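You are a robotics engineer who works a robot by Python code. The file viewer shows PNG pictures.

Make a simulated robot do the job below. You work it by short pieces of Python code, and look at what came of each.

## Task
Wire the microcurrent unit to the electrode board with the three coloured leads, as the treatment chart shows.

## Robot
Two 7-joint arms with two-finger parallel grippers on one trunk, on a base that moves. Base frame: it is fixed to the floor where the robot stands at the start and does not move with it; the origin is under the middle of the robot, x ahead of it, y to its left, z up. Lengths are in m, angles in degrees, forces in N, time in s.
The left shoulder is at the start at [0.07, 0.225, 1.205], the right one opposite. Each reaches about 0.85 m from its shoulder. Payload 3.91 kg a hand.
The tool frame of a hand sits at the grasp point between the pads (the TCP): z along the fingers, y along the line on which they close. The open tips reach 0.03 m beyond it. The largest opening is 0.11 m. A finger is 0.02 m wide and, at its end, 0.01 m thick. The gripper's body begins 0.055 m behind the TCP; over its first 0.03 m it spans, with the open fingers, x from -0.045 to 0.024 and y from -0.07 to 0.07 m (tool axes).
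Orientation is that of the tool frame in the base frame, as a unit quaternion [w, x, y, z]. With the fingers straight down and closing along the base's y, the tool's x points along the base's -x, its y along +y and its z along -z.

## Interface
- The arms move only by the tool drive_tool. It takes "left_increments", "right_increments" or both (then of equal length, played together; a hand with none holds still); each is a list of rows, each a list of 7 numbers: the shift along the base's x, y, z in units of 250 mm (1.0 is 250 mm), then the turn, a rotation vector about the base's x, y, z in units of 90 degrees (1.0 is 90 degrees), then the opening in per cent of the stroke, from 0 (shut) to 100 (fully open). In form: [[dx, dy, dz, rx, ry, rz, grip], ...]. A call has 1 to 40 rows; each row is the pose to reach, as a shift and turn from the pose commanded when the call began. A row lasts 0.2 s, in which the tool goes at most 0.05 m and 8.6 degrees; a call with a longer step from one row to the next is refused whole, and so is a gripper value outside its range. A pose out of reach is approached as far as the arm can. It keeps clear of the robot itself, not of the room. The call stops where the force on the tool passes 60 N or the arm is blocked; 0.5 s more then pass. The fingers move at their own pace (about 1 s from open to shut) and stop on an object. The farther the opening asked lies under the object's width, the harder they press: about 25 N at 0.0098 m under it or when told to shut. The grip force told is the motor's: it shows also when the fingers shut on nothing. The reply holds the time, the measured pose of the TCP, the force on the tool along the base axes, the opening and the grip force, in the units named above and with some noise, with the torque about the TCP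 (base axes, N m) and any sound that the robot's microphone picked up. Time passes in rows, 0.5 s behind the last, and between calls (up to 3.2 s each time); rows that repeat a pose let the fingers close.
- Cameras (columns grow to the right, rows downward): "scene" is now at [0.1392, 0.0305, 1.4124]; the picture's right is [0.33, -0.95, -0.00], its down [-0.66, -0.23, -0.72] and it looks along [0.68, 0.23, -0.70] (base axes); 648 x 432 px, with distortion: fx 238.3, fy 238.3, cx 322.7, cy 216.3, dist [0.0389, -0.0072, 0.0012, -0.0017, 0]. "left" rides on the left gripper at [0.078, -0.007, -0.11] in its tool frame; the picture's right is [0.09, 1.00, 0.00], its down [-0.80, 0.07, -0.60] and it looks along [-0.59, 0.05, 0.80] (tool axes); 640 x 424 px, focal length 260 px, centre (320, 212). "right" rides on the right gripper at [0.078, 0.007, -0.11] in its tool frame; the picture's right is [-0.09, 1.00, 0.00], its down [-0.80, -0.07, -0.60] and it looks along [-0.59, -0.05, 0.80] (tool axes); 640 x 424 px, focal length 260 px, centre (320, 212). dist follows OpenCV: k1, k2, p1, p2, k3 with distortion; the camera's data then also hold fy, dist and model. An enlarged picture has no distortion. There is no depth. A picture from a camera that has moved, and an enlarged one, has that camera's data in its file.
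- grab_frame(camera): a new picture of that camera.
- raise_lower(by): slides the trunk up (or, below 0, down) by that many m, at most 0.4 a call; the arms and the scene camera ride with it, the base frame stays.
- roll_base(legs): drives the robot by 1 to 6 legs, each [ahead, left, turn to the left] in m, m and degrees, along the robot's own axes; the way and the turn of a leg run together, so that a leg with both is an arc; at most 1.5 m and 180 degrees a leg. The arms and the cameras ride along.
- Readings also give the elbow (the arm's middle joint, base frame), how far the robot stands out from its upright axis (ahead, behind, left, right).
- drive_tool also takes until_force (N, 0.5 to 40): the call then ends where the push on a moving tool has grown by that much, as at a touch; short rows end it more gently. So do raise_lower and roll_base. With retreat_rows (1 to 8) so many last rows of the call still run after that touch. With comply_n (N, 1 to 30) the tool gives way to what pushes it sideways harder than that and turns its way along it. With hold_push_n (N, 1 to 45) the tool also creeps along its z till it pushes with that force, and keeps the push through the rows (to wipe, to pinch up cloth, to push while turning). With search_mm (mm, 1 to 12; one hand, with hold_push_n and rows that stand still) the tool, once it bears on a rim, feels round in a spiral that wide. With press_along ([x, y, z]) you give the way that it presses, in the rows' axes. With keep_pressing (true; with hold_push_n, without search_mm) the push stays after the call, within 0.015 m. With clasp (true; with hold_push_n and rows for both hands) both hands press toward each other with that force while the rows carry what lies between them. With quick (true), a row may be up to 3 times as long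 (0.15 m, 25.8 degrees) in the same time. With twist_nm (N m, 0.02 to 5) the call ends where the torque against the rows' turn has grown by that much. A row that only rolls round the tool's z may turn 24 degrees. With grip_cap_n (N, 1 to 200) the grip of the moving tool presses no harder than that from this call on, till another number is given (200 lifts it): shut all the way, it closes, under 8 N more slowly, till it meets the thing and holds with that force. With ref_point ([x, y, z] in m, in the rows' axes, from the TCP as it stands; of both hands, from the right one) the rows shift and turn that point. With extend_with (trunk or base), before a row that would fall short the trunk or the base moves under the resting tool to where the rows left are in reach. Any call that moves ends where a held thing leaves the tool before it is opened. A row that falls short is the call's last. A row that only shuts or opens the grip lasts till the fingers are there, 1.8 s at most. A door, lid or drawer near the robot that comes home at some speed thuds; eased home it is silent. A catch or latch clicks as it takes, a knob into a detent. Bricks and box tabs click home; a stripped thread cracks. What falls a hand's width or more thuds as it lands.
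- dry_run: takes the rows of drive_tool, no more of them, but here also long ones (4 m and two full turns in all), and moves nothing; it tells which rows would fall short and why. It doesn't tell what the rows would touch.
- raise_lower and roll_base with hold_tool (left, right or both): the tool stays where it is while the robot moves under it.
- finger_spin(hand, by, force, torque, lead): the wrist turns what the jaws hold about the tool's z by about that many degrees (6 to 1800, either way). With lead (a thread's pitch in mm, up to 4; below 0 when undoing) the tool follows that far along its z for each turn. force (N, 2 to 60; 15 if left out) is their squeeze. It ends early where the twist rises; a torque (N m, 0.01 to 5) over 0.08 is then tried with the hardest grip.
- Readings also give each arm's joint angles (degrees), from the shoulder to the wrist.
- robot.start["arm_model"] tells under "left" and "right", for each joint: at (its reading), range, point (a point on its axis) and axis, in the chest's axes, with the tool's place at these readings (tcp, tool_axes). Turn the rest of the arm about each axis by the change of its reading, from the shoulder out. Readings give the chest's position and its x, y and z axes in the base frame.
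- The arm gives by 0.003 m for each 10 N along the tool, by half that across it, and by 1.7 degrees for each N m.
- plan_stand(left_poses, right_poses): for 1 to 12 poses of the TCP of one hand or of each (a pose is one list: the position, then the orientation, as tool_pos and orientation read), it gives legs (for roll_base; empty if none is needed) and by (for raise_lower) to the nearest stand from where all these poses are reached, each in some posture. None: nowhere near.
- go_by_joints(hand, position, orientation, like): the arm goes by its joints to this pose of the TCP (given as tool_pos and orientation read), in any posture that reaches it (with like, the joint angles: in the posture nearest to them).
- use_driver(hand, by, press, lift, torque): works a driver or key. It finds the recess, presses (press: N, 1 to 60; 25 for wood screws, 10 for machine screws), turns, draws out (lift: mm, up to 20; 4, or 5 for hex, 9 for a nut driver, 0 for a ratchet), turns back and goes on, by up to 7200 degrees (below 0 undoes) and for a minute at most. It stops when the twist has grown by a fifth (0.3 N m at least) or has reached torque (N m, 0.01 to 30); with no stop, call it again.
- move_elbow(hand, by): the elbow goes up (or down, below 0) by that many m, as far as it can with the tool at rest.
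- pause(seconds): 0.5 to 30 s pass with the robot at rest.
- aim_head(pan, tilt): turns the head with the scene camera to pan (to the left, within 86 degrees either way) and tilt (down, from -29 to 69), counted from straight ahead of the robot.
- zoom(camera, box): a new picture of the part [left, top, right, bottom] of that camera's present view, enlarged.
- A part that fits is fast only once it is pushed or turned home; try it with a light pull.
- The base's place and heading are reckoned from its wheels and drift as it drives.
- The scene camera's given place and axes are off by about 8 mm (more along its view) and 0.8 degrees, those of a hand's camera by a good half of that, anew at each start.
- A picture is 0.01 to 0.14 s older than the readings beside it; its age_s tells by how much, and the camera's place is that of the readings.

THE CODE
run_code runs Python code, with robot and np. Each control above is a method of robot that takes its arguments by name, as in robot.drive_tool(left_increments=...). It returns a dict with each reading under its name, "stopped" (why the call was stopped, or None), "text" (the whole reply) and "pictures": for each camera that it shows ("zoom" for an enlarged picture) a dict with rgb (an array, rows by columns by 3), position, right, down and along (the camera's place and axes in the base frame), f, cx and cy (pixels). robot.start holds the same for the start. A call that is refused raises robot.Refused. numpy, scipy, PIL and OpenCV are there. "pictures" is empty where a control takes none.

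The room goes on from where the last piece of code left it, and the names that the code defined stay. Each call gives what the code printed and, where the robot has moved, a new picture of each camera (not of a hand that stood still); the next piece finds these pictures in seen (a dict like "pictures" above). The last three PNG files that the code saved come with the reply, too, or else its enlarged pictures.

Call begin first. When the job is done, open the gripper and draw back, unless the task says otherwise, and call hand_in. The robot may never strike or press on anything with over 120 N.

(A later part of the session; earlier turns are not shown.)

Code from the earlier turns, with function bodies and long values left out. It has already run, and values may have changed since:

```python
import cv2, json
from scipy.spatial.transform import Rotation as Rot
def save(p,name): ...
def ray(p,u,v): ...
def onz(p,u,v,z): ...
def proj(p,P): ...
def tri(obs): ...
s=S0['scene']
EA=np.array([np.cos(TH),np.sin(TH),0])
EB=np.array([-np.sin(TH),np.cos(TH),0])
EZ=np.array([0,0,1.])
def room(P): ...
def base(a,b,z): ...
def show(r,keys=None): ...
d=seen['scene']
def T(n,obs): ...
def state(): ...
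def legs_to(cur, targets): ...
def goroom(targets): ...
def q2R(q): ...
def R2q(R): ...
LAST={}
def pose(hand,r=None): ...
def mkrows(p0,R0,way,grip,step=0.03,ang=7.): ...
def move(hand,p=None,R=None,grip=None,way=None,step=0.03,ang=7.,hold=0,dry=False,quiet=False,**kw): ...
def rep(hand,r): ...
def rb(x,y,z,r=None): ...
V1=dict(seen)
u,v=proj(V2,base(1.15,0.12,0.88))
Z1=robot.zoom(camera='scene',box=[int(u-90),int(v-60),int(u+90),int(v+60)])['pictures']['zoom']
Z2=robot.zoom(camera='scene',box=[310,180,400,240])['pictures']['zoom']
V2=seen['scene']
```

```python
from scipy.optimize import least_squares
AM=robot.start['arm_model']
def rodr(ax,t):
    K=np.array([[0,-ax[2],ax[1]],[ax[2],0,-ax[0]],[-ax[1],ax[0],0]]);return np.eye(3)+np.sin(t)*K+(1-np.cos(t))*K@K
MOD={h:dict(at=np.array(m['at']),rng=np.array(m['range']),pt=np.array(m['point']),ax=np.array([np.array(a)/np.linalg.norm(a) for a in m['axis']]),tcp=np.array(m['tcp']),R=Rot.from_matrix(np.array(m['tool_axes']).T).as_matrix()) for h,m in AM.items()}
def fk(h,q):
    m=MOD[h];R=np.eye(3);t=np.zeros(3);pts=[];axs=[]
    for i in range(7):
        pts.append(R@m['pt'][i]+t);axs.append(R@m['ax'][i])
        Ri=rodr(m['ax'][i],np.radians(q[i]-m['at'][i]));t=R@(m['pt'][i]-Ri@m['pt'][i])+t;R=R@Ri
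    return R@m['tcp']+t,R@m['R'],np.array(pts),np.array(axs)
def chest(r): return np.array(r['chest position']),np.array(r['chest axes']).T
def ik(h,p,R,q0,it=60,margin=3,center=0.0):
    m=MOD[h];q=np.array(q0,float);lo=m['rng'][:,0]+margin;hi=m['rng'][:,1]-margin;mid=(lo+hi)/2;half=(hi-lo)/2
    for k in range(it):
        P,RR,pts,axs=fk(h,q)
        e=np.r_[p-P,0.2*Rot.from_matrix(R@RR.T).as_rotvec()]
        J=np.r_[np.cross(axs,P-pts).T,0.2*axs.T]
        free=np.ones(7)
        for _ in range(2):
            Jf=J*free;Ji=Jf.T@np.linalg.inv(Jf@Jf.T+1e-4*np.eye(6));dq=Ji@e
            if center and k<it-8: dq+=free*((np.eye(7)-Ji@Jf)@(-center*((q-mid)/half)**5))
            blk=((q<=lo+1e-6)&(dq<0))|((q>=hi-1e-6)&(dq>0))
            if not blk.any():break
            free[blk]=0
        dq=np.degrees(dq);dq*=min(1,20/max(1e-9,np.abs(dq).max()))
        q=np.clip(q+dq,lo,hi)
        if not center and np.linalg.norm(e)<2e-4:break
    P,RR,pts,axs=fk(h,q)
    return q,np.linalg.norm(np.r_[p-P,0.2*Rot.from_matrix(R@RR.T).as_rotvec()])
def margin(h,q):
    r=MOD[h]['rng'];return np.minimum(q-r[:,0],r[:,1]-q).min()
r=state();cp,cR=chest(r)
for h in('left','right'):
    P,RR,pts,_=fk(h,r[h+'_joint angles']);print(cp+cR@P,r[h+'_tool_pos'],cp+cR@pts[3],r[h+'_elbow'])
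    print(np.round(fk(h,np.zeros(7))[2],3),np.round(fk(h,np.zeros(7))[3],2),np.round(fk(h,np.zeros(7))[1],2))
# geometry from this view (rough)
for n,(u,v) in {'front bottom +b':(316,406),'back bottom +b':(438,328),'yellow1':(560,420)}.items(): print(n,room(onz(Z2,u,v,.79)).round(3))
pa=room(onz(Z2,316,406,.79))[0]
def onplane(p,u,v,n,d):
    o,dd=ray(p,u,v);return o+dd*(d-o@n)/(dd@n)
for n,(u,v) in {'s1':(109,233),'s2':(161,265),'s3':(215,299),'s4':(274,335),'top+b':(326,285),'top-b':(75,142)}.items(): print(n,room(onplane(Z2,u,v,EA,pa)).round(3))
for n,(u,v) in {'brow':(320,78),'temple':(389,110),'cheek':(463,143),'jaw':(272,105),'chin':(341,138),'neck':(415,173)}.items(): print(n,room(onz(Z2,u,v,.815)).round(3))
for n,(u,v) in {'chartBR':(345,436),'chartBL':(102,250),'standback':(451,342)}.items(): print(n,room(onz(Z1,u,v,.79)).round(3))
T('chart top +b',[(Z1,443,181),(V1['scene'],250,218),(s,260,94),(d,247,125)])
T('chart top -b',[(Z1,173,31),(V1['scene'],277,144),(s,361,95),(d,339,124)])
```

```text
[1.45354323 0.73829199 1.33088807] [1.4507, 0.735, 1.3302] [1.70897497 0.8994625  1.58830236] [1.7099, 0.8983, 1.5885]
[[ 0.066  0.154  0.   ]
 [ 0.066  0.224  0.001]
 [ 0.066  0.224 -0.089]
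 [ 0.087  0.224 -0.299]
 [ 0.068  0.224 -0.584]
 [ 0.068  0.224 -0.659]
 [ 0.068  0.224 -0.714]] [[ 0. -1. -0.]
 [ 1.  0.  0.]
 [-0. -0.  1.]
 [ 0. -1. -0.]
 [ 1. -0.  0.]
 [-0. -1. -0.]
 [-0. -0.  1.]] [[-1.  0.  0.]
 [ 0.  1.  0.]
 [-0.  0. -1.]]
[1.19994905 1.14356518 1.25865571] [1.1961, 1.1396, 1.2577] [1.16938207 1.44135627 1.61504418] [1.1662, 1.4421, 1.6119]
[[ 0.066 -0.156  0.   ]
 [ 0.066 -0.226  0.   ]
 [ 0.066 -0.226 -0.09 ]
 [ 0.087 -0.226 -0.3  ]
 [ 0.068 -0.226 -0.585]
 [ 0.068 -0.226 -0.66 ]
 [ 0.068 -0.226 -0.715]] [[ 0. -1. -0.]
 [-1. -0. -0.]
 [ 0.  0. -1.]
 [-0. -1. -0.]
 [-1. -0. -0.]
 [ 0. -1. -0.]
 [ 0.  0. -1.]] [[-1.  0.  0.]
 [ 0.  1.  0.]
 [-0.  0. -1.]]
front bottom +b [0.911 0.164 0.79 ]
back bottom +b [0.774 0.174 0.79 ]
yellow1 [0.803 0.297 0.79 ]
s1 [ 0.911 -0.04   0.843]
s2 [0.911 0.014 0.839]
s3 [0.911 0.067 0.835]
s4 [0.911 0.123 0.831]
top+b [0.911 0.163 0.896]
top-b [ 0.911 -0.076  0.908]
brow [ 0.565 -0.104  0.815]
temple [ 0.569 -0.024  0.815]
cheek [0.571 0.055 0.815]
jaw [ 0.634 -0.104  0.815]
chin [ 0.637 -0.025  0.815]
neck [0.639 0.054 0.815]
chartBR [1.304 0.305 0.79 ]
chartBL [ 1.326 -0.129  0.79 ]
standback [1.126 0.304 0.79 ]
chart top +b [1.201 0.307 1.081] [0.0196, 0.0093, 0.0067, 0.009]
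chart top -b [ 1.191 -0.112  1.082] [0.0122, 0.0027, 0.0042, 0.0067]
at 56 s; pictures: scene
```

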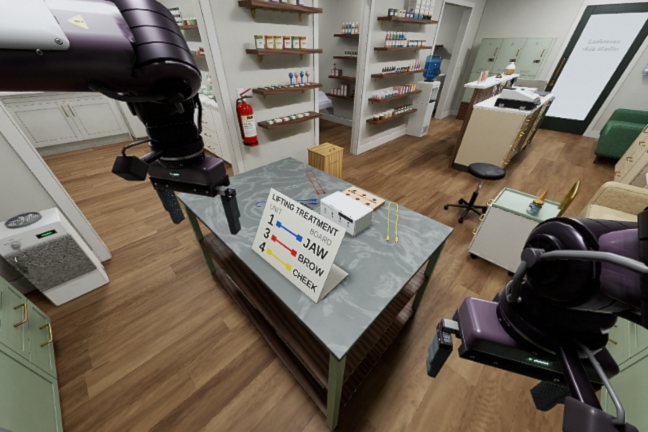

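```python
def frame(x,z):
    z=np.array(z,float);z/=np.linalg.norm(z);x=np.array(x,float);x=x-(x@z)*z;x/=np.linalg.norm(x)
    return np.array([x,np.cross(z,x),z]).T
def Rz(d): return rodr(EZ,np.radians(d))
rng_=np.random.default_rng(0)
def best_ik(h,p,R,n=8,seeds=()):
    out=[];r=MOD[h]['rng']
    for k in range(n+len(seeds)):
        q0=seeds[k] if k<len(seeds) else rng_.uniform(r[:,0],r[:,1])
        q,e=ik(h,p,R,q0,it=45,center=0.3)
        if e<1e-3: out.append((margin(h,q),q))
    out.sort(key=lambda t:-t[0]);return out
import time;t0=time.time()
for h,hs in(('left',(-40,-60,-85)),('right',(40,60,85))):
  for hd in hs:
    for zc in (1.1,1.25):
        Rc=Rz(hd);sh=Rc@MOD[h]['pt'][1];c0=np.array([0.23,0.05-sh[1],zc])
        res=[]
        for xs in (1,-1):
            o=best_ik(h,Rc.T@(np.array([1.0,0.05,0.88])-c0),Rc.T@frame([xs,0,0],[0,0,-1]),n=5)
            res.append((round(o[0][0]),o[0][1].round().astype(int).tolist()) if o else None)
        print(h,hd,zc,res)
print(time.time()-t0)
```

```text
left -40 1.1 [(7, [-49, 140, -7, 62, -34, 55, -25]), None]
left -40 1.25 [(19, [49, 26, 21, 36, 65, -90, 121]), (20, [40, 32, 37, 44, -53, -95, 45])]
left -60 1.1 [(29, [132, 36, 118, 72, 44, 47, 30]), (17, [119, 35, 108, 65, 67, 36, -133])]
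left -60 1.25 [(19, [92, 39, 120, 54, 65, 19, 53]), (13, [87, 38, 114, 51, 71, 12, -121])]
left -85 1.1 [(24, [140, 54, 88, 68, 60, 40, 41]), (21, [30, 120, -73, 67, -63, 38, 136])]
left -85 1.25 [(12, [6, 41, 98, 57, -59, -103, -132]), (32, [54, 105, -102, 60, -51, 29, 140])]
right 40 1.1 [(19, [114, 25, 125, 53, 65, 44, 50]), (12, [-54, 134, 11, 56, -58, 47, 136])]
right 40 1.25 [(18, [49, 26, 21, 36, 66, -90, 121]), (8, [78, 50, -98, 25, -76, 12, 107])]
right 60 1.1 [(29, [126, 35, 113, 70, 55, 42, 38]), (20, [-18, 116, -19, 67, -64, 38, 136])]
right 60 1.25 [(23, [95, 40, 122, 56, 61, 22, 49]), (12, [22, 30, 64, 64, -37, -103, 29])]
right 85 1.1 [(27, [141, 53, 89, 70, 57, 41, 40]), (17, [133, 54, 87, 67, 67, 35, -134])]
right 85 1.25 [(37, [-14, 110, -75, 69, 0, 41, 0]), (22, [98, 64, 117, 57, 62, 21, -130])]
4.405662298202515
at 56 s; pictures: none, as the robot has not moved
```

```python
for z in(.79,.82):
    print(z,[room(onz(V2,u,v,z)).round(3)[:2].tolist() for u,v in((340,358),(453,228),(290,157))],[room(onz(V1['scene'],u,v,z)).round(3)[:2].tolist() for u,v in((188,324),(483,330),(266,125),(396,126))])
r=goroom([(1.81,0.895,-90),(0.6,0.91,-90)])
robot.aim_head(pan=0,tilt=45)
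```

```text
0.79 [[1.404, 0.495], [0.489, 0.5], [0.441, -0.917]] [[1.422, 0.477], [0.515, 0.485], [1.43, -0.926], [0.489, -0.922]]
0.82 [[1.415, 0.503], [0.535, 0.508], [0.489, -0.855]] [[1.406, 0.488], [0.534, 0.496], [1.413, -0.86], [0.509, -0.856]]
[[-4.30e-02 -8.40e-02  0.00e+00]
 [ 0.00e+00  0.00e+00  6.08e+01]
 [-1.50e-02 -1.21e+00  0.00e+00]]
stopped None room [0.6   0.898 0.   ] -88.89999999999999
at 68 s; pictures: scene, right, left
```

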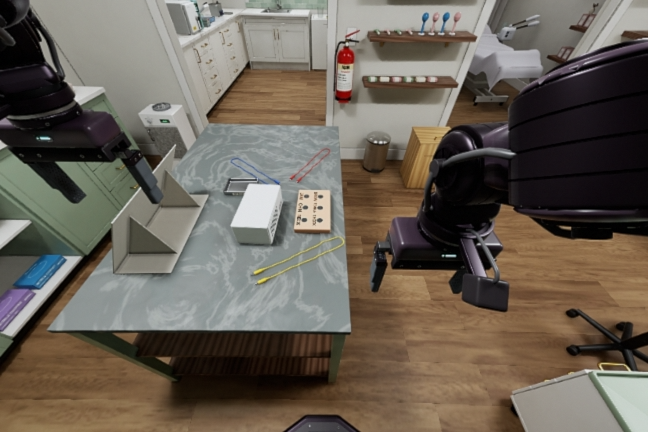

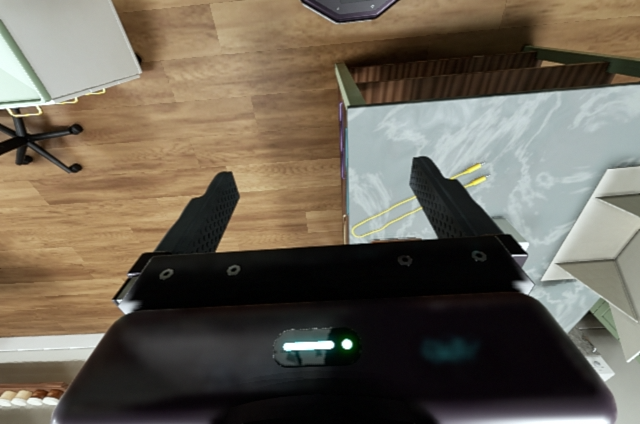

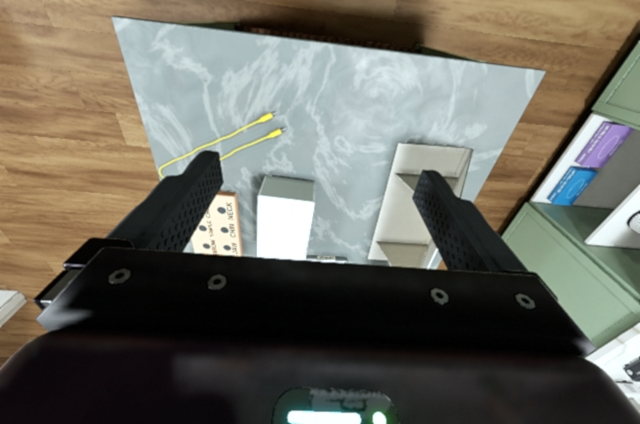

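```python
V3=dict(seen);g=V3['scene']
T('NL',[(g,351,333),(V3['left'],111,16),(V3['right'],348,106)])
T('FL',[(g,47,330),(V3['left'],546,70)])
T('cart top corner',[(g,587,370),(V3['right'],44,101)])
T('cart bottom corner',[(g,511,393),(V3['right'],140,74)])
print(room(onz(g,338,126,.82)),room(onz(g,351,333,.82)))
r=goroom([(0.16,0.90,-90),(0.16,0.45,-90)])
```

```text
NL [0.521 0.508 0.812] [0.0078, 0.0064, 0.0024]
FL [1.381 0.509 0.844] [0.0085, 0.0085]
cart top corner [-0.129  0.563  0.777] [0.0003, 0.0003]
cart bottom corner [-0.115  0.563  0.428] [0.0024, 0.0024]
[ 0.51943331 -0.86487612  0.82      ] [0.52075423 0.50225197 0.82      ]
[[-0.011 -0.44   0.   ]
 [ 0.     0.    -1.1  ]
 [ 0.45   0.     0.   ]]
stopped None room [0.151 0.454 0.   ] -90.6
at 74 s; pictures: scene, right, left
```

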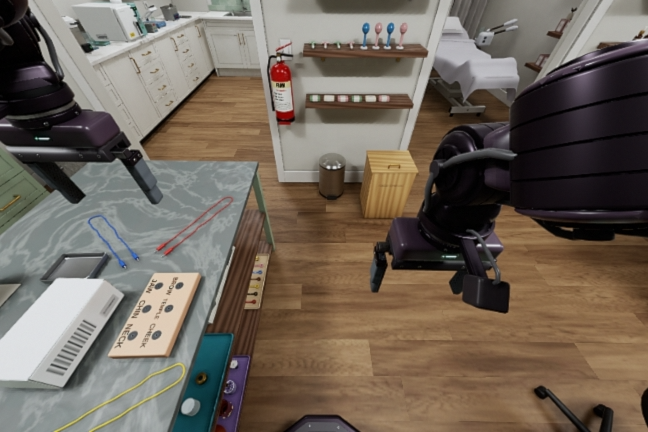

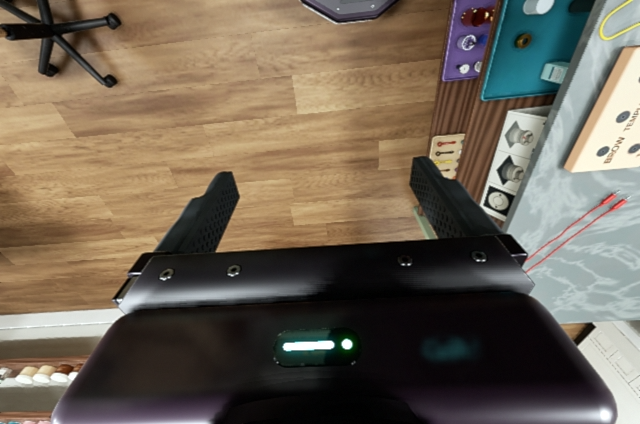

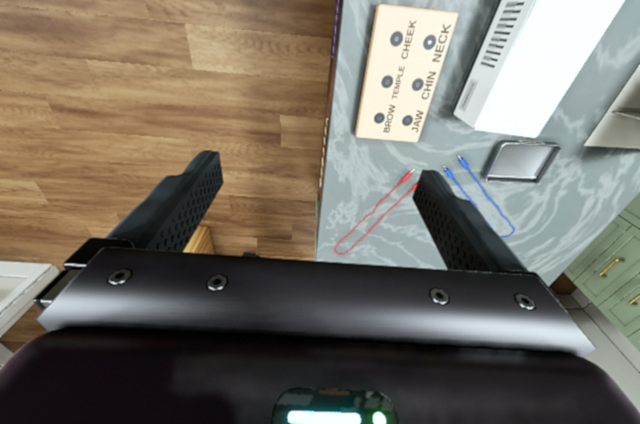

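```python
print(r['text'][-400:])
V4=dict(seen);g=V4['scene']
print([room(onz(g,u,v,.82)).round(3) for u,v in((259,162),(172,431))],[room(onz(V4['left'],u,v,.82)).round(3) for u,v in((341,2),(316,258))],[room(onz(V4['right'],u,v,.82)).round(3) for u,v in((601,2),(505,235))])
print('shelf',[room(onz(V4['right'],443,80,z)).round(3) for z in(.1,.2,.3)],[room(onz(g,251,357,z)).round(3) for z in(.1,.2,.3)])
T('brow',[(g,179,285),(V4['left'],379,118),(V4['right'],604,151)])
T('cheek',[(g,157,335),(V4['left'],397,38)])
r=goroom([(0.19,-0.08,-70)])
robot.aim_head(pan=60,tilt=50)
```

```text
right_joint angles: [170.5, 30.1, -136.1, 136.4, -45.6, 48.6, -171.9]
right_elbow: [-0.2956, 0.2552, 1.6154]
trunk travel left (down, up): [-0.85, 0.09]
robot x, y, heading: [0.0178, 0.4781, -74.3]
stands out: [0.484, 0.265, 0.482, 0.439]
chest position: [0.0209, 0.4773, 1.3546]
chest axes: [[0.2746, -0.9615, -0.0017], [0.9615, 0.2747, -0.0006], [0.0011, -0.0015, 1.0]]
head pan, tilt: [0.1, 45.1]
[array([ 0.505, -0.856,  0.82 ]), array([0.493, 0.26 , 0.82 ])] [array([0.512, 0.126, 0.82 ]), array([ 0.516, -0.555,  0.82 ])] [array([0.486, 0.189, 0.82 ]), array([ 0.493, -0.324,  0.82 ])]
shelf [array([ 0.542, -0.055,  0.1  ]), array([ 0.501, -0.034,  0.2  ]), array([ 0.46 , -0.013,  0.3  ])] [array([ 0.536, -0.073,  0.1  ]), array([ 0.509, -0.046,  0.2  ]), array([ 0.483, -0.02 ,  0.3  ])]
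brow [ 0.622 -0.081  0.834] [0.0102, 0.0093, 0.0037]
cheek [0.616 0.073 0.849] [0.0101, 0.0101]
[[ 0.533  0.044  0.   ]
 [ 0.     0.    20.6  ]]
stopped None room [ 0.196 -0.065  0.   ] -69.1
at 82 s; pictures: scene, right, left
```

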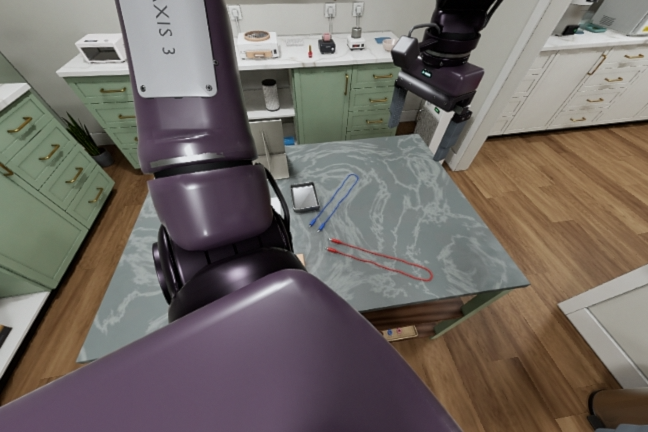

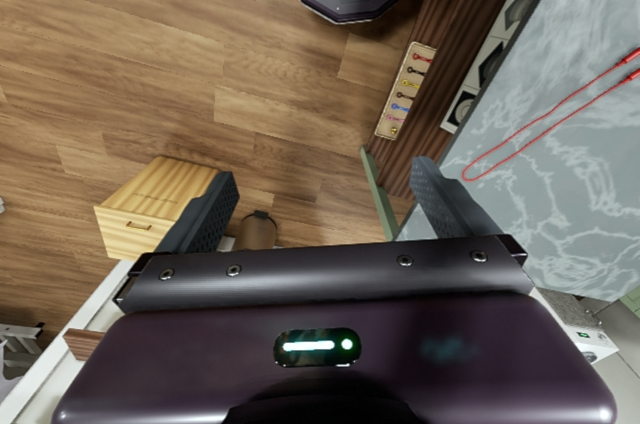

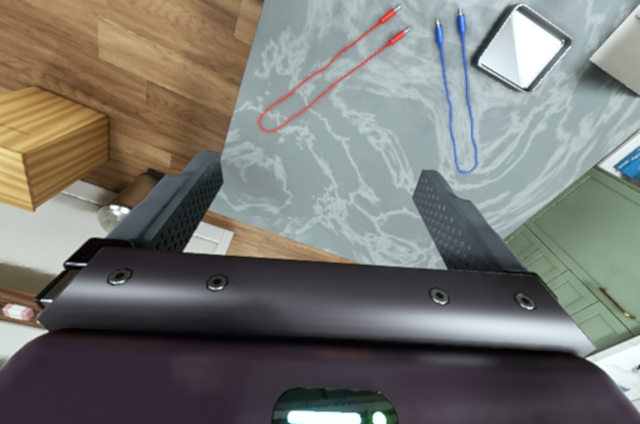

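```python
RB=np.array([EA,EB,EZ]).T  # room -> base
def Rroom(x,z): return Rot.from_matrix(RB@frame(x,z))
def hd(deg): return np.array([np.cos(np.radians(deg)),np.sin(np.radians(deg)),0.])
def R_vert(pin_deg): return Rroom(-hd(pin_deg),-EZ)            # fingers down, pin along tool -x
def R_pick(pin_deg,th=45):                                     # leaning back along the lead, camera on top
    d=hd(pin_deg);t=np.radians(th);return Rroom(d*np.cos(t)+EZ*np.sin(t),d*np.sin(t)-EZ*np.cos(t))
def R_ins(wrist_deg,th=45):                                    # same grip, pin down, wrist towards wrist_deg
    d=hd(wrist_deg);t=np.radians(th);return Rroom(-EZ*np.cos(t)+d*np.sin(t),-EZ*np.sin(t)-d*np.cos(t))
def sols(h,P,R,r=None,n=10,dz=0,seeds=(),shift=np.zeros(3)):
    r=r or LAST['r'];cp,cR=chest(r);cp=cp+dz*EZ+shift
    return best_ik(h,cR.T@(P-cp),cR.T@R.as_matrix(),n=n,seeds=seeds)
LAST['r']=state()
tests={'unit':(base(.98,.05,.89),R_vert(180)),
'bluepick':(base(.83,-.2,.85),R_pick(150)),'redpick':(base(.73,-.26,.85),R_pick(65)),'yelpick':(base(.80,.32,.85),R_pick(25)),
'bluev':(base(.83,-.2,.85),R_vert(150)),'redv':(base(.73,-.26,.85),R_vert(65)),'yelv':(base(.80,.32,.85),R_vert(25))}
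for w in(-135,-90,-45,0): tests[f'jaw{w}']=(base(.69,-.08,.89),R_ins(w))
for w in(45,90,135): tests[f'cheek{w}']=(base(.62,.07,.89),R_ins(w))
for dz in(-0.1,-0.2):
  print('dz',dz)
  for n,(P,R) in tests.items():
    o=sols('left',P,R,dz=dz,n=10)
    seenq=[];out=[]
    for m,q in o:
        if all(np.abs(q-s_).max()>40 for s_ in seenq): seenq.append(q);out.append((round(m),q.round().astype(int).tolist()))
    print(n,out[:3])
```

```text
dz -0.1
unit [(39, [-25, 108, -57, 62, -8, 44, -17]), (26, [46, 97, -88, 50, -58, 29, -59]), (24, [113, 65, 123, 55, 46, 36, 27])]
bluepick []
redpick [(3, [94, -20, 139, 91, 17, 42, 143])]
yelpick [(42, [128, 85, 97, 91, 39, -42, 10]), (36, [-30, 95, -104, 91, 38, -41, 8]), (18, [-43, -5, 91, 92, -32, -31, -128])]
bluev [(26, [-40, 107, -4, 91, -44, 12, -39]), (22, [90, 10, 118, 88, 62, 1, 31]), (6, [2, 18, 31, 90, 50, -109, 137])]
redv [(16, [-50, 120, 4, 106, -38, 6, -102]), (15, [47, 81, -70, 101, -69, -10, -119]), (13, [95, -10, 124, 103, 57, -2, -47])]
yelv [(22, [127, 92, 85, 58, 61, 16, -150]), (22, [-37, 88, -111, 58, 62, 15, -149]), (16, [-16, 31, 107, 62, 51, -99, -62])]
jaw-135 [(5, [-52, 41, 14, 132, 7, -110, 122])]
jaw-90 [(6, [-60, 133, 2, 112, -65, 19, -70])]
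jaw-45 [(22, [95, 11, 125, 99, 60, 44, 9])]
jaw0 [(35, [-21, 112, -42, 98, -36, 58, -17]), (14, [118, 45, 133, 96, 48, 55, 31])]
cheek45 [(19, [46, 128, -127, 107, -16, 54, -1]), (17, [138, 73, 92, 101, 67, 42, 40])]
cheek90 []
cheek135 []
dz -0.2
unit [(32, [6, 115, -64, 64, -45, 44, -43]), (30, [132, 57, 103, 62, 54, 41, 29])]
bluepick []
redpick []
yelpick [(33, [-32, 107, -113, 102, 51, -37, 5]), (30, [140, 73, 73, 101, 52, -38, 7]), (22, [-40, -1, 107, 101, -54, -41, -118])]
bluev [(32, [-11, 115, -23, 100, -52, 19, -38]), (28, [112, 10, 117, 99, 56, 17, 21]), (5, [48, 95, -58, 94, -79, 2, -50])]
redv [(30, [-22, 117, -5, 114, -54, 12, -104]), (13, [114, -10, 123, 113, 55, 12, -56]), (3, [115, 87, -124, 110, -81, -2, -113])]
yelv [(9, [-37, 97, -124, 65, 75, 13, -147]), (8, [64, 139, -116, 72, -53, 31, 123]), (5, [122, 84, 72, 63, 79, 9, -145])]
jaw-135 []
jaw-90 [(4, [112, -19, 126, 126, 27, 38, -42])]
jaw-45 [(26, [116, 8, 121, 111, 47, 57, -3]), (15, [-29, 132, -22, 109, -65, 53, -57])]
jaw0 [(28, [133, 35, 117, 105, 56, 62, 35]), (24, [1, 123, -52, 106, -52, 63, -24])]
cheek45 [(20, [-12, 127, -113, 114, 55, 57, 33]), (7, [19, 140, -114, 117, 5, 63, 10])]
cheek90 [(5, [15, 131, -142, 122, 63, 42, 58])]
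cheek135 []
at 83 s; pictures: scene
```

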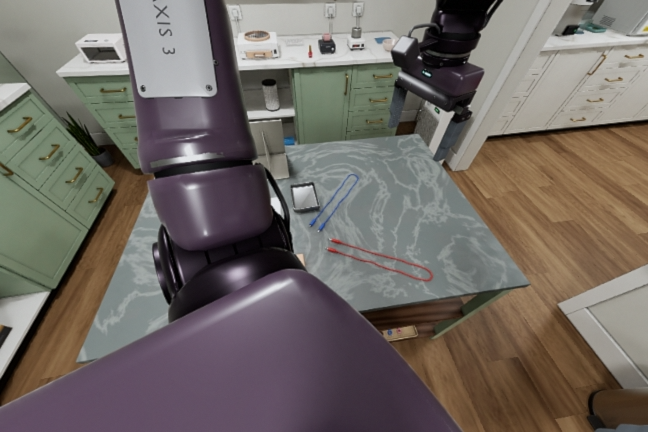

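```python
def goj(h,P,R,seed=None,n=10,pick=None):
    r=state();o=sols(h,P,R,r=r,n=n,seeds=[seed] if seed is not None else [r[h+'_joint angles']])
    if seed is not None: o.sort(key=lambda t:np.abs(t[1]-np.array(seed)).sum())
    q=o[0][1];print('like',q.round())
    r=robot.go_by_joints(hand=h,position=[float(x) for x in P],orientation=R2q(R),like=[float(x) for x in q])
    LAST['r']=r;rep(h,r);print(r[h+'_joint angles']);return r
r=robot.raise_lower(by=-0.1)
r=goj('left',base(.85,0.0,1.15),R_vert(180),seed=[0,130,-60,95,-40,60,-20])
```

```text
like [ 28. 143. -55.  99. -68.  42. -41.]
left pos [0.815, 0.2386, 1.1509] q [-0.001, 0.99, 0.142, 0.002] F [-1.0, 0.1, 0.2] w 0.11 0.1 stopped: None
[28.8, 143.6, -55.7, 100.2, -67.8, 41.7, -40.5]
at 89 s; pictures: scene, right, left
```

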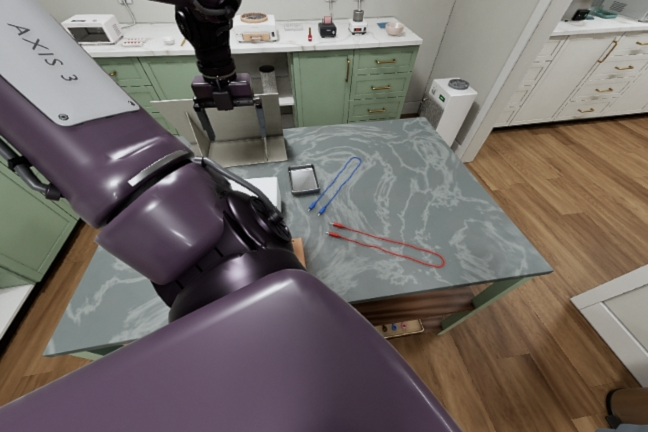

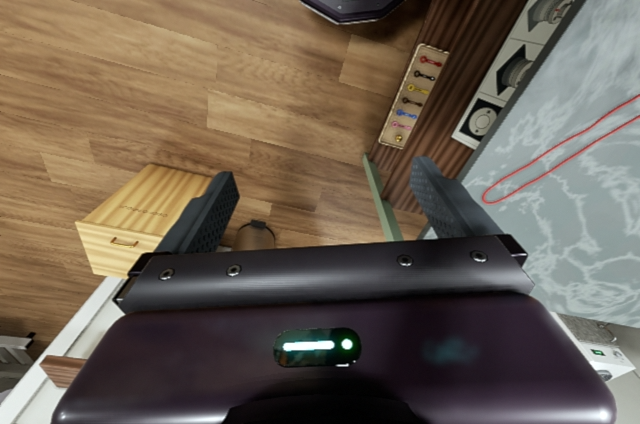

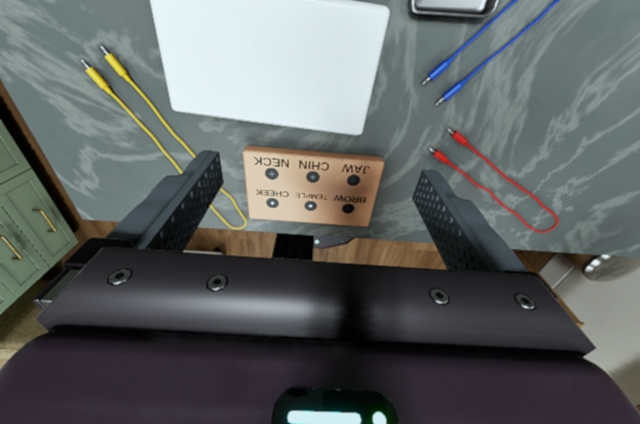

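```python
def snap(h,box=None,n=3):
    ps=[];qs=[]
    for i in range(n):
        r=state();ps.append(r[h+'_tool_pos']);qs.append(q2R(r[h+'_orientation']).as_quat())
    LAST['r']=r
    rr=robot.grab_frame(camera=h) if box is None else robot.zoom(camera=h,box=[int(x) for x in box])
    p=dict(rr['pictures'][h if box is None else 'zoom']);p['tp']=np.mean(ps,0);p['tR']=Rot.from_quat(qs).mean();p['hand']=h;p['psd']=np.std(ps,0)
    return p
def Rt(yaw,tilt,roll=0):
    # tool x towards 'yaw', tool z tilted towards that way by 'tilt'
    return R_pick(yaw,tilt)*Rot.from_euler('x',roll,degrees=True)
CAL={'left':[],'right':[]}
p=snap('left');CAL['left'].append(p);print(p['psd'],p['tR'].inv().apply(p['position']-p['tp']),[p['tR'].inv().apply(p[k]).round(4) for k in('right','down','along')],p['f'],p['cx'],p['cy'])
for a_,b_,z_,yaw,tilt,roll in[(.80,0,1.08,0,20,0),(.80,-.12,1.05,-35,10,0),(.76,-.16,1.02,-60,15,0),(.78,-.05,1.05,-10,5,-15),(.80,.10,1.05,30,15,0),(.76,.16,1.03,55,10,0),(.74,.02,1.0,10,15,10)]:
    t=move('left',base(a_,b_,z_),Rt(yaw,tilt,roll),dry=True)
    if 'short' in t: print('skip',t);continue
    r=move('left',base(a_,b_,z_),Rt(yaw,tilt,roll));print(r['left_joint angles'])
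    CAL['left'].append(snap('left'))
ims=[p['rgb'][:270] for p in CAL['left']]
while len(ims)%2: ims.append(ims[0]*0)
save(np.vstack([np.hstack(ims[i:i+2]) for i in range(0,len(ims),2)]),'cal.png')
```

```text
[4.71404521e-05 0.00000000e+00 0.00000000e+00] [ 0.0795147  -0.00690596 -0.10895397] [array([0.0894, 0.996 , 0.002 ]), array([-0.798 ,  0.0729, -0.5983]), array([-0.596 ,  0.052 ,  0.8013])] 259.9 320.0 212.0
left pos [0.7692, 0.2252, 1.0795] q [-0.025, 0.975, 0.14, 0.17] F [-0.2, 1.4, -0.1] w 0.11 0.2 stopped: None
    ["left joints allow a turn about the tool's z of: [140.0, -200.0]"]
[64.1, 146.7, -69.5, 128.4, -69.7, 3.0, -31.2]
left pos [0.7996, 0.1084, 1.0506] q [0.015, 0.983, -0.164, 0.086] F [0.0, 0.9, -0.1] w 0.11 0.0 stopped: None
    ["left joints allow a turn about the tool's z of: [130.0, -220.0]"]
[51.6, 126.9, -59.5, 121.0, -68.3, 11.6, -51.8]
left pos [0.7742, 0.0592, 1.0205] q [0.048, 0.92, -0.371, 0.12] F [0.7, -0.2, 0.2] w 0.11 0.0 stopped: None
    ["left joints allow a turn about the tool's z of: [110.0, -240.0]"]
[52.1, 126.0, -64.9, 128.2, -57.0, 7.3, -69.6]
left pos [0.7643, 0.1697, 1.0511] q [0.126, 0.989, 0.049, 0.054] F [-0.7, 0.0, -0.6] w 0.11 0.1 stopped: None
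    ["left joints allow a turn about the tool's z of: [130.0, -220.0]"]
[61.4, 141.9, -75.3, 121.6, -59.5, 23.0, -41.4]
skip left hand would fall short: row 7 (row 7: joint 2, 5 at its end (1 is at the shoulder); short by 0.022 m and 6.0 degrees; another posture of the arm reaches the last pose; with extend_with the robot looks for a place from which the rows are in reach)
skip left hand would fall short: row 5, 6, 7, 8, 9, 10 (row 5: joint 2, 5 at its end (1 is at the shoulder); short by 0.023 m and 7.0 degrees; another posture of the arm reaches the last pose; with extend_with the robot looks for a place from which the rows are in reach)
left pos [0.702, 0.2266, 0.9973] q [-0.113, 0.959, 0.235, 0.107] F [0.9, -0.4, -0.9] w 0.11 0.1 stopped: None
    ["left joints allow a turn about the tool's z of: [170.0, -180.0]"]
[52.9, 140.9, -79.2, 135.9, -67.1, -7.2, -9.3]
at 112 s; pictures: scene, left, cal.png
```

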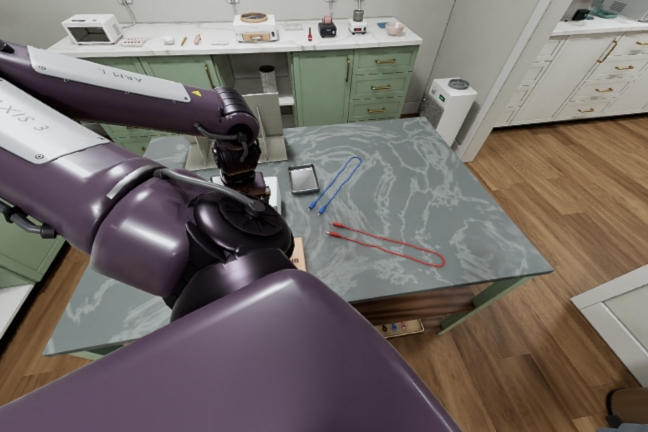

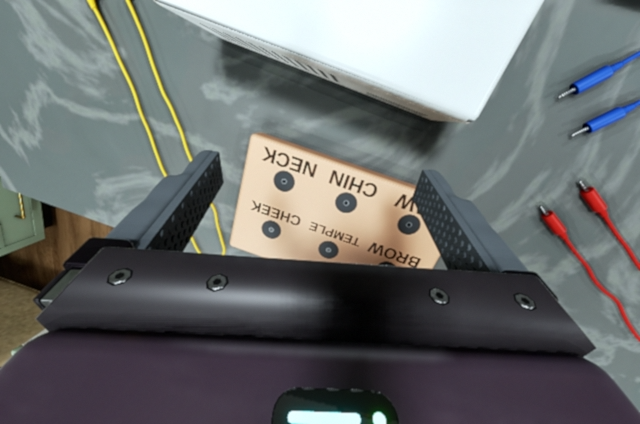

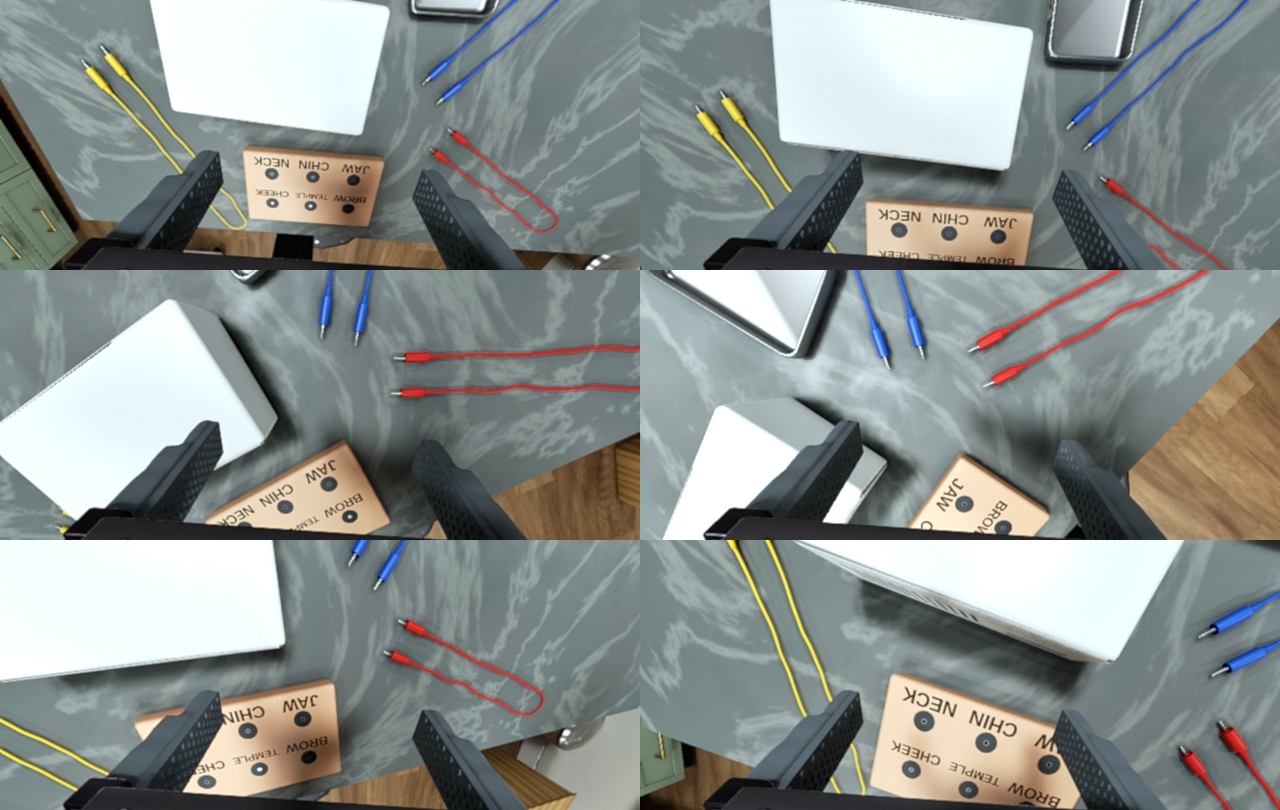

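```python
for p in CAL['left']: print(p['tR'].inv().apply(p['position']-p['tp']).round(4),p['tR'].inv().apply(p['along']).round(4),p['tR'].inv().apply(p['right']).round(4))
def nominal(p):
    Rm=p['tR'].inv().as_matrix()@np.array([p['right'],p['down'],p['along']]).T
    return p['tR'].inv().apply(p['position']-p['tp']),Rot.from_matrix(Rm)
MOUNT={}
MOUNT['left']=(np.mean([nominal(p)[0] for p in CAL['left']],0),Rot.concatenate([nominal(p)[1] for p in CAL['left']]).mean())
NOM=dict(MOUNT)
def fix(p,m=None):
    t,R=m or MOUNT[p['hand']];q=dict(p);M=(p['tR']*R).as_matrix()
    q['position']=p['tp']+p['tR'].apply(t);q['right'],q['down'],q['along']=M[:,0],M[:,1],M[:,2];return q
def projN(p,P):
    d=P-p['position'];c=np.stack([d@p['right'],d@p['down'],d@p['along']],-1)
    return np.stack([p['cx']+p['f']*c[...,0]/c[...,2],p['cy']+p['f']*c[...,1]/c[...,2]],-1),c[...,2]
GM={}
m=np.zeros((424,640),np.uint8);cv2.fillPoly(m,[np.array([[0,424],[0,290],[60,235],[115,215],[160,170],[200,143],[228,148],[228,190],[198,245],[440,258],[405,195],[418,163],[445,168],[490,210],[545,265],[640,370],[640,424]])],1);GM['left']=m
m=np.zeros((424,640),np.uint8);cv2.fillPoly(m,[np.array([[0,424],[100,300],[125,255],[180,205],[215,165],[238,168],[245,200],[222,243],[430,232],[403,185],[408,150],[435,150],[470,180],[520,230],[560,300],[640,380],[640,424]])],1);GM['right']=m
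def ortho(p,z,ar,br,res=0.001,color=False):
    A,B=np.meshgrid(np.arange(ar[1],ar[0],-res),np.arange(br[1],br[0],-res),indexing='ij')
    P=A[...,None]*EA+B[...,None]*EB+z*EZ
    uv,dep=projN(p,P);uv=uv.astype(np.float32)
    im=cv2.remap(p['rgb'],uv[...,0],uv[...,1],cv2.INTER_CUBIC)
    ok=(dep>0)&(uv[...,0]>2)&(uv[...,0]<p['rgb'].shape[1]-3)&(uv[...,1]>2)&(uv[...,1]<p['rgb'].shape[0]-3)
    if p['f']<270: ok&=cv2.remap(GM[p['hand']],uv[...,0],uv[...,1],cv2.INTER_NEAREST)==0
    return (im if color else cv2.cvtColor(im,cv2.COLOR_RGB2GRAY).astype(np.float32)),ok,P
def tracks(views,planes,win=16,sr=14,thr=0.85):
    out=[]
    for z,ar,br,excl in planes:
        O=[ortho(fix(p),z,ar,br) for p in views]
        used=np.zeros(O[0][0].shape,np.uint8)
        for i,(im,ok,P) in enumerate(O):
            msk=ok.copy();A=P@EA;B=P@EB
            for a0,a1,b0,b1 in excl: msk&=~((A>a0)&(A<a1)&(B>b0)&(B<b1))
            msk=cv2.erode(msk.astype(np.uint8),np.ones((2*win+3,)*2),borderValue=0)&(1-used)
            pts=cv2.goodFeaturesToTrack(cv2.GaussianBlur(im,(0,0),1.5),120,0.003,14,mask=msk,blockSize=9)
            if pts is None: continue
            for x,y in pts[:,0].astype(int):
                tp=im[y-win:y+win+1,x-win:x+win+1];tr=[(i,projN(fix(views[i]),P[y,x])[0])]
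                for j,(im2,ok2,_) in enumerate(O):
                    w=win+sr
                    if j==i or y-w<0 or x-w<0 or y+w+1>im.shape[0] or x+w+1>im.shape[1] or not ok2[y-win-3:y+win+4,x-win-3:x+win+4].all():continue
                    cc=cv2.matchTemplate(im2[y-w:y+w+1,x-w:x+w+1],tp,cv2.TM_CCOEFF_NORMED);yy,xx=np.unravel_index(cc.argmax(),cc.shape)
                    if cc[yy,xx]<thr or min(yy,xx)==0 or max(yy,xx)==2*sr: continue
                    Hh=np.array([[cc[yy,xx-1]-2*cc[yy,xx]+cc[yy,xx+1],(cc[yy+1,xx+1]+cc[yy-1,xx-1]-cc[yy+1,xx-1]-cc[yy-1,xx+1])/4],[0,cc[yy-1,xx]-2*cc[yy,xx]+cc[yy+1,xx]]]);Hh[1,0]=Hh[0,1]
                    if np.linalg.eigvalsh(-Hh).min()<0.004: continue
                    dd=-np.linalg.solve(Hh,[(cc[yy,xx+1]-cc[yy,xx-1])/2,(cc[yy+1,xx]-cc[yy-1,xx])/2])
                    if np.abs(dd).max()>1.2:continue
                    Q=P[y,x]-(xx-sr+dd[0])*0.001*EB-(yy-sr+dd[1])*0.001*EA
                    tr.append((j,projN(fix(views[j]),Q)[0]))
                if len(tr)>=3: out.append(tr);cv2.circle(used,(int(x),int(y)),12,1,-1)
    return out
def calib(h,views,trs):
    vi=np.array([j for t in trs for j,_ in t]);ti=np.array([k for k,t in enumerate(trs) for _ in t]);uv=np.array([u for t in trs for _,u in t]);n=len(views)
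    def parts(x):
        m=(NOM[h][0]+x[:3]*1e-3,NOM[h][1]*Rot.from_rotvec(np.radians(x[3:6])));O=[];Ms=[]
        for k,p in enumerate(views):
            q=dict(p);q['tp']=p['tp']+x[6+6*k:9+6*k]*1e-3;q['tR']=Rot.from_rotvec(np.radians(x[9+6*k:12+6*k]))*p['tR'];q=fix(q,m)
            O.append(q['position']);Ms.append(np.array([q['right'],q['down'],q['along']]).T)
        O=np.array(O)[vi];Ms=np.array(Ms)[vi];f=np.array([[p['f'],p['cx'],p['cy']] for p in views])[vi]
        c=np.c_[(uv-f[:,1:])/f[:,:1],np.ones(len(uv))];D=np.einsum('nij,nj->ni',Ms,c);D/=np.linalg.norm(D,axis=1)[:,None]
        M=np.eye(3)-D[:,:,None]*D[:,None,:];A=np.zeros((len(trs),3,3));b=np.zeros((len(trs),3));np.add.at(A,ti,M);np.add.at(b,ti,np.einsum('nij,nj->ni',M,O))
        X=np.linalg.solve(A,b[...,None])[...,0];cc=np.einsum('nji,nj->ni',Ms,X[ti]-O)
        return m,X,(cc[:,:2]/cc[:,2:]-c[:,:2])*260
    def res(x):
        e=parts(x)[2];w=np.linalg.norm(e,axis=1)[:,None]/0.4
        return np.r_[(e/0.4*np.sqrt(np.log1p(w**2+1e-9)/(w**2+1e-9))).ravel(),x[:3]/5,x[3:6]/0.6,(x[6:].reshape(-1,6)/np.array([.2,.2,.2,.06,.06,.06])).ravel()]
    s_=least_squares(res,np.zeros(6+6*n));m,X,e=parts(s_.x)
    sd=np.sqrt(np.diag(np.linalg.inv(s_.jac.T@s_.jac)))[:6]
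    print(len(trs),'tracks; mount delta',s_.x[:6].round(2),'sd',sd.round(2),'median px',np.median(np.linalg.norm(e,axis=1)).round(2));print(s_.x[6:].reshape(-1,6).round(2))
    return m,X
planes=[(.82,(.5,1.15),(-.55,.45),[(.55,1.0,-.16,.22)]),(.845,(.55,.76),(-.16,.16),[])]
for it in range(2):
    trs=tracks(CAL['left'],planes);m,X=calib('left',CAL['left'],trs);MOUNT['left']=m
    Xr=X@RB;onb=(Xr[:,0]>.57)&(Xr[:,0]<.72)&(Xr[:,1]>-.11)&(Xr[:,1]<.1)
    print('table z',np.percentile(Xr[~onb,2],[25,50,75]),'board z',np.percentile(Xr[onb,2],[25,50,75]))
    planes=[(np.median(Xr[~onb,2]),*planes[0][1:]),(np.median(Xr[onb,2]),*planes[1][1:])]
```

```text
[ 0.0795 -0.0069 -0.109 ] [-0.596   0.052   0.8013] [0.0894 0.996  0.002 ]
[ 0.0773 -0.0069 -0.1081] [-0.592   0.0527  0.8042] [ 0.0858  0.9964 -0.0022]
[ 0.077  -0.0062 -0.109 ] [-0.5921  0.0505  0.8043] [ 8.450e-02  9.963e-01 -4.000e-04]
[ 0.078  -0.0052 -0.1105] [-0.5926  0.0528  0.8037] [ 8.790e-02  9.961e-01 -7.000e-04]
[ 0.0769 -0.0058 -0.1075] [-0.5904  0.0516  0.8055] [8.810e-02 9.961e-01 7.000e-04]
[ 0.0773 -0.0075 -0.1097] [-0.5921  0.0536  0.8041] [ 0.0885  0.9961 -0.0013]
234 tracks; mount delta [-4.89 -1.35  7.29 -0.38  0.23 -0.51] sd [0.7  0.66 0.72 0.08 0.09 0.14] median px 0.08
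[[-0.02 -0.09  0.13 -0.07  0.08  0.03]
 [-0.1  -0.12 -0.07  0.01  0.   -0.01]
 [-0.01  0.17  0.17 -0.01  0.03 -0.06]
 [-0.03 -0.08  0.1  -0.03  0.    0.03]
 [ 0.09 -0.03 -0.21  0.08 -0.05  0.05]
 [ 0.07  0.15 -0.12  0.02 -0.03 -0.02]]
table z [0.80115118 0.802135   0.80300088] board z [0.83181482 0.83190859 0.83215188]
230 tracks; mount delta [-4.71 -1.24  7.15 -0.38  0.2  -0.53] sd [0.69 0.66 0.72 0.08 0.09 0.14] median px 0.09
[[-0.01 -0.11  0.14 -0.07  0.08  0.05]
 [-0.09 -0.11 -0.11  0.01 -0.   -0.02]
 [-0.    0.18  0.17 -0.01  0.03 -0.06]
 [-0.04 -0.08  0.11 -0.03  0.    0.03]
 [ 0.1  -0.03 -0.21  0.09 -0.05  0.05]
 [ 0.05  0.16 -0.1   0.01 -0.02 -0.03]]
table z [0.80081266 0.80166135 0.802397  ] board z [0.83177593 0.83188775 0.832149  ]
at 112 s; pictures: none, as the robot has not moved
```

```python
print(MOUNT['left'][0])
p=fix(snap('left',box=[160,110,480,322]))
im=p['rgb'].copy()
for y in(-.055,.055):
    for x in(-.01,.01):
        for z in(.03,):
            for yy in (y,y+np.sign(y)*.01):
                u,v=proj(p,p['tp']+p['tR'].apply([x,yy,z]));cv2.circle(im,(int(round(u)),int(round(v))),2,(255,0,0),-1)
save(cv2.resize(im,None,fx=2,fy=2,interpolation=cv2.INTER_CUBIC),'fing.png')
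def topview(p,z,ar,br,res=0.001,grid=0.05,name='top.png'):
    im,ok,P=ortho(p,z,ar,br,res,color=True);im=im.copy();im[~ok]//=3
    for a_ in np.arange(np.ceil(ar[0]/grid)*grid,ar[1],grid):
        y=int(round((ar[1]-a_)/res));cv2.line(im,(0,y),(8,y),(255,255,0),1);cv2.putText(im,f'{a_:.2f}',(10,y+4),0,.35,(255,255,0))
    for b_ in np.arange(np.ceil(br[0]/grid)*grid,br[1],grid):
        x=int(round((br[1]-b_)/res));cv2.line(im,(x,0),(x,8),(255,255,0),1);cv2.putText(im,f'{b_:.2f}',(x-14,20),0,.35,(255,255,0))
    if name: save(im,name)
    return im
topview(fix(CAL['left'][0]),.808,(.45,1.0),(-.6,.45))
C0=fix(CAL['left'][0]);C1=fix(CAL['left'][1]);C5=fix(CAL['left'][5]);C2=fix(CAL['left'][2])
T('unit top back -b',[(C0,362,135),(C1,368,170),(C5,468,122),(C2,263,177)])
T('unit top back +b',[(C0,173,110),(C1,140,141)])
T('unit top front -b',[(C0,390,7),(C1,393,30),(C2,170,29)])
```

```text
[ 0.07296204 -0.00765356 -0.10181501]
unit top back -b [ 0.8   -0.057  0.911] [0.0036, 0.0013, 0.0026, 0.0034]
unit top back +b [0.809 0.189 0.906] [0.0005, 0.0005]
unit top front -b [ 0.938 -0.062  0.908] [0.0012, 0.0004, 0.0012]
at 114 s; pictures: scene, fing.png, top.png
```

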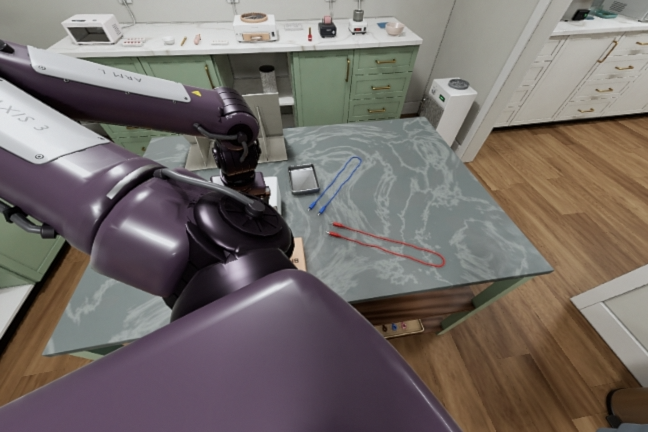

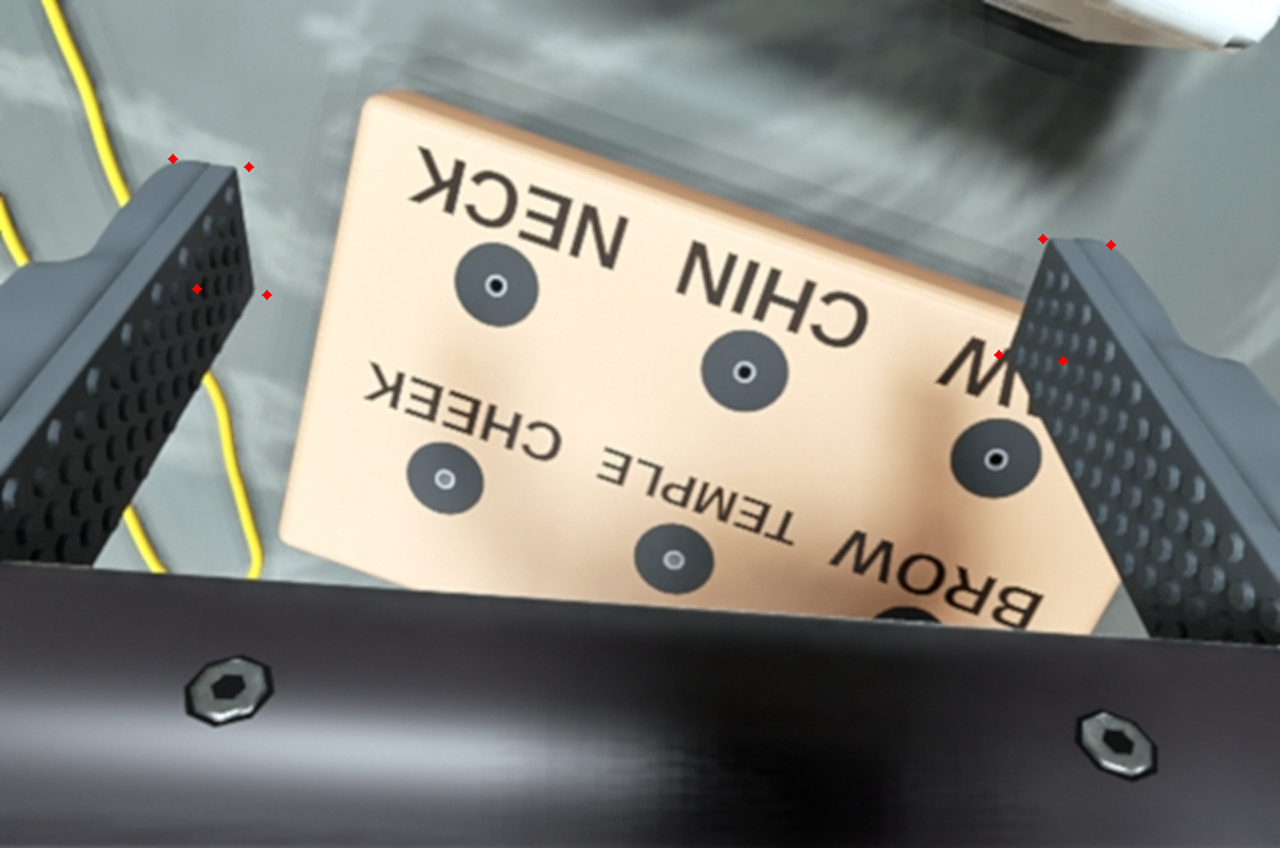

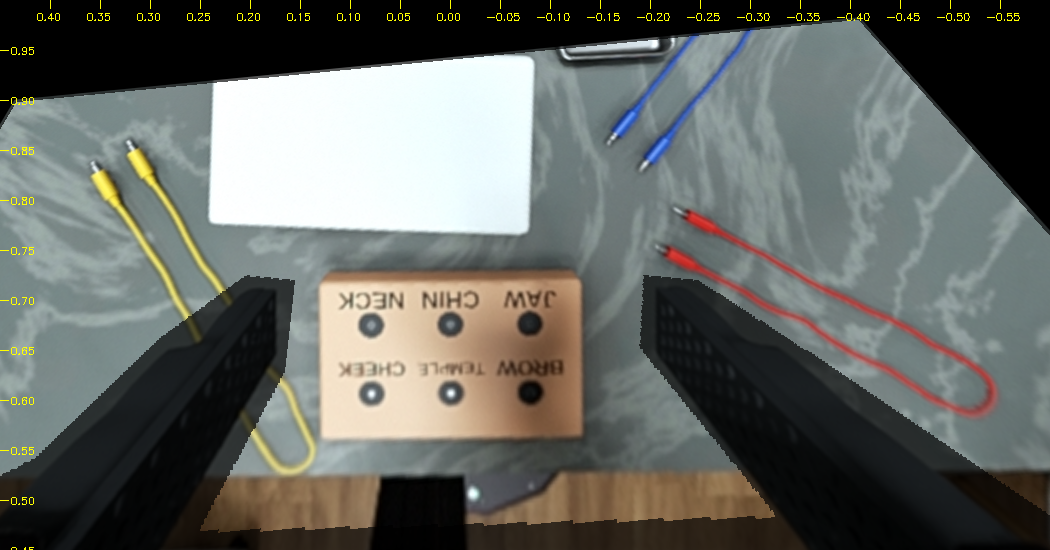

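```python
def scan(h,poses,stands,n=6):
    for a_,b_,hh,zc in stands:
        Rc=RB@Rz(hh);c0=base(a_,b_,zc);line=[]
        for nme,(P,R) in poses.items():
            o=best_ik(h,Rc.T@(P-c0),Rc.T@R.as_matrix(),n=n,seeds=[[0,110,-50,90,-40,40,0],[120,40,110,90,50,40,30]])
            line.append(f'{nme}:{round(o[0][0]) if o else "-"}')
        print(h,(a_,b_,hh,zc),' '.join(line))
P_={'redpick':(base(.74,-.23,.83),R_pick(63)),'bluepick':(base(.84,-.2,.83),R_pick(143)),'bluev':(base(.84,-.2,.83),R_vert(143)),'blue90':(base(.84,-.2,.83),R_pick(90)),
'jaw-90':(base(.68,-.075,.88),R_ins(-90)),'jaw-60':(base(.68,-.075,.88),R_ins(-60)),'brow-90':(base(.61,-.075,.88),R_ins(-90)),'brow-60':(base(.61,-.075,.88),R_ins(-60))}
t0=time.time()
scan('right',P_,[(.22,b_,hh,zc) for b_,hh in((0.0,0),(-.15,0),(-.15,25),(-.3,40),(-.3,70)) for zc in(1.1,1.25)],n=4)
print(time.time()-t0)
```

```text
right (0.22, 0.0, 0, 1.1) redpick:17 bluepick:- bluev:10 blue90:- jaw-90:28 jaw-60:23 brow-90:20 brow-60:24
right (0.22, 0.0, 0, 1.25) redpick:45 bluepick:- bluev:25 blue90:23 jaw-90:31 jaw-60:26 brow-90:32 brow-60:26
right (0.22, -0.15, 0, 1.1) redpick:37 bluepick:- bluev:11 blue90:- jaw-90:31 jaw-60:- brow-90:28 brow-60:30
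right (0.22, -0.15, 0, 1.25) redpick:46 bluepick:- bluev:16 blue90:35 jaw-90:32 jaw-60:29 brow-90:33 brow-60:33
right (0.22, -0.15, 25, 1.1) redpick:17 bluepick:5 bluev:3 blue90:38 jaw-90:20 jaw-60:29 brow-90:7 brow-60:21
right (0.22, -0.15, 25, 1.25) redpick:35 bluepick:- bluev:16 blue90:40 jaw-90:34 jaw-60:32 brow-90:24 brow-60:35
right (0.22, -0.3, 40, 1.1) redpick:12 bluepick:- bluev:8 blue90:44 jaw-90:24 jaw-60:28 brow-90:14 brow-60:26
right (0.22, -0.3, 40, 1.25) redpick:30 bluepick:8 bluev:5 blue90:50 jaw-90:37 jaw-60:32 brow-90:29 brow-60:34
right (0.22, -0.3, 70, 1.1) redpick:6 bluepick:28 bluev:28 blue90:19 jaw-90:5 jaw-60:18 brow-90:- brow-60:7
right (0.22, -0.3, 70, 1.25) redpick:26 bluepick:3 bluev:33 blue90:46 jaw-90:22 jaw-60:30 brow-90:12 brow-60:23
15.464609146118164
at 114 s; pictures: none, as the robot has not moved
```

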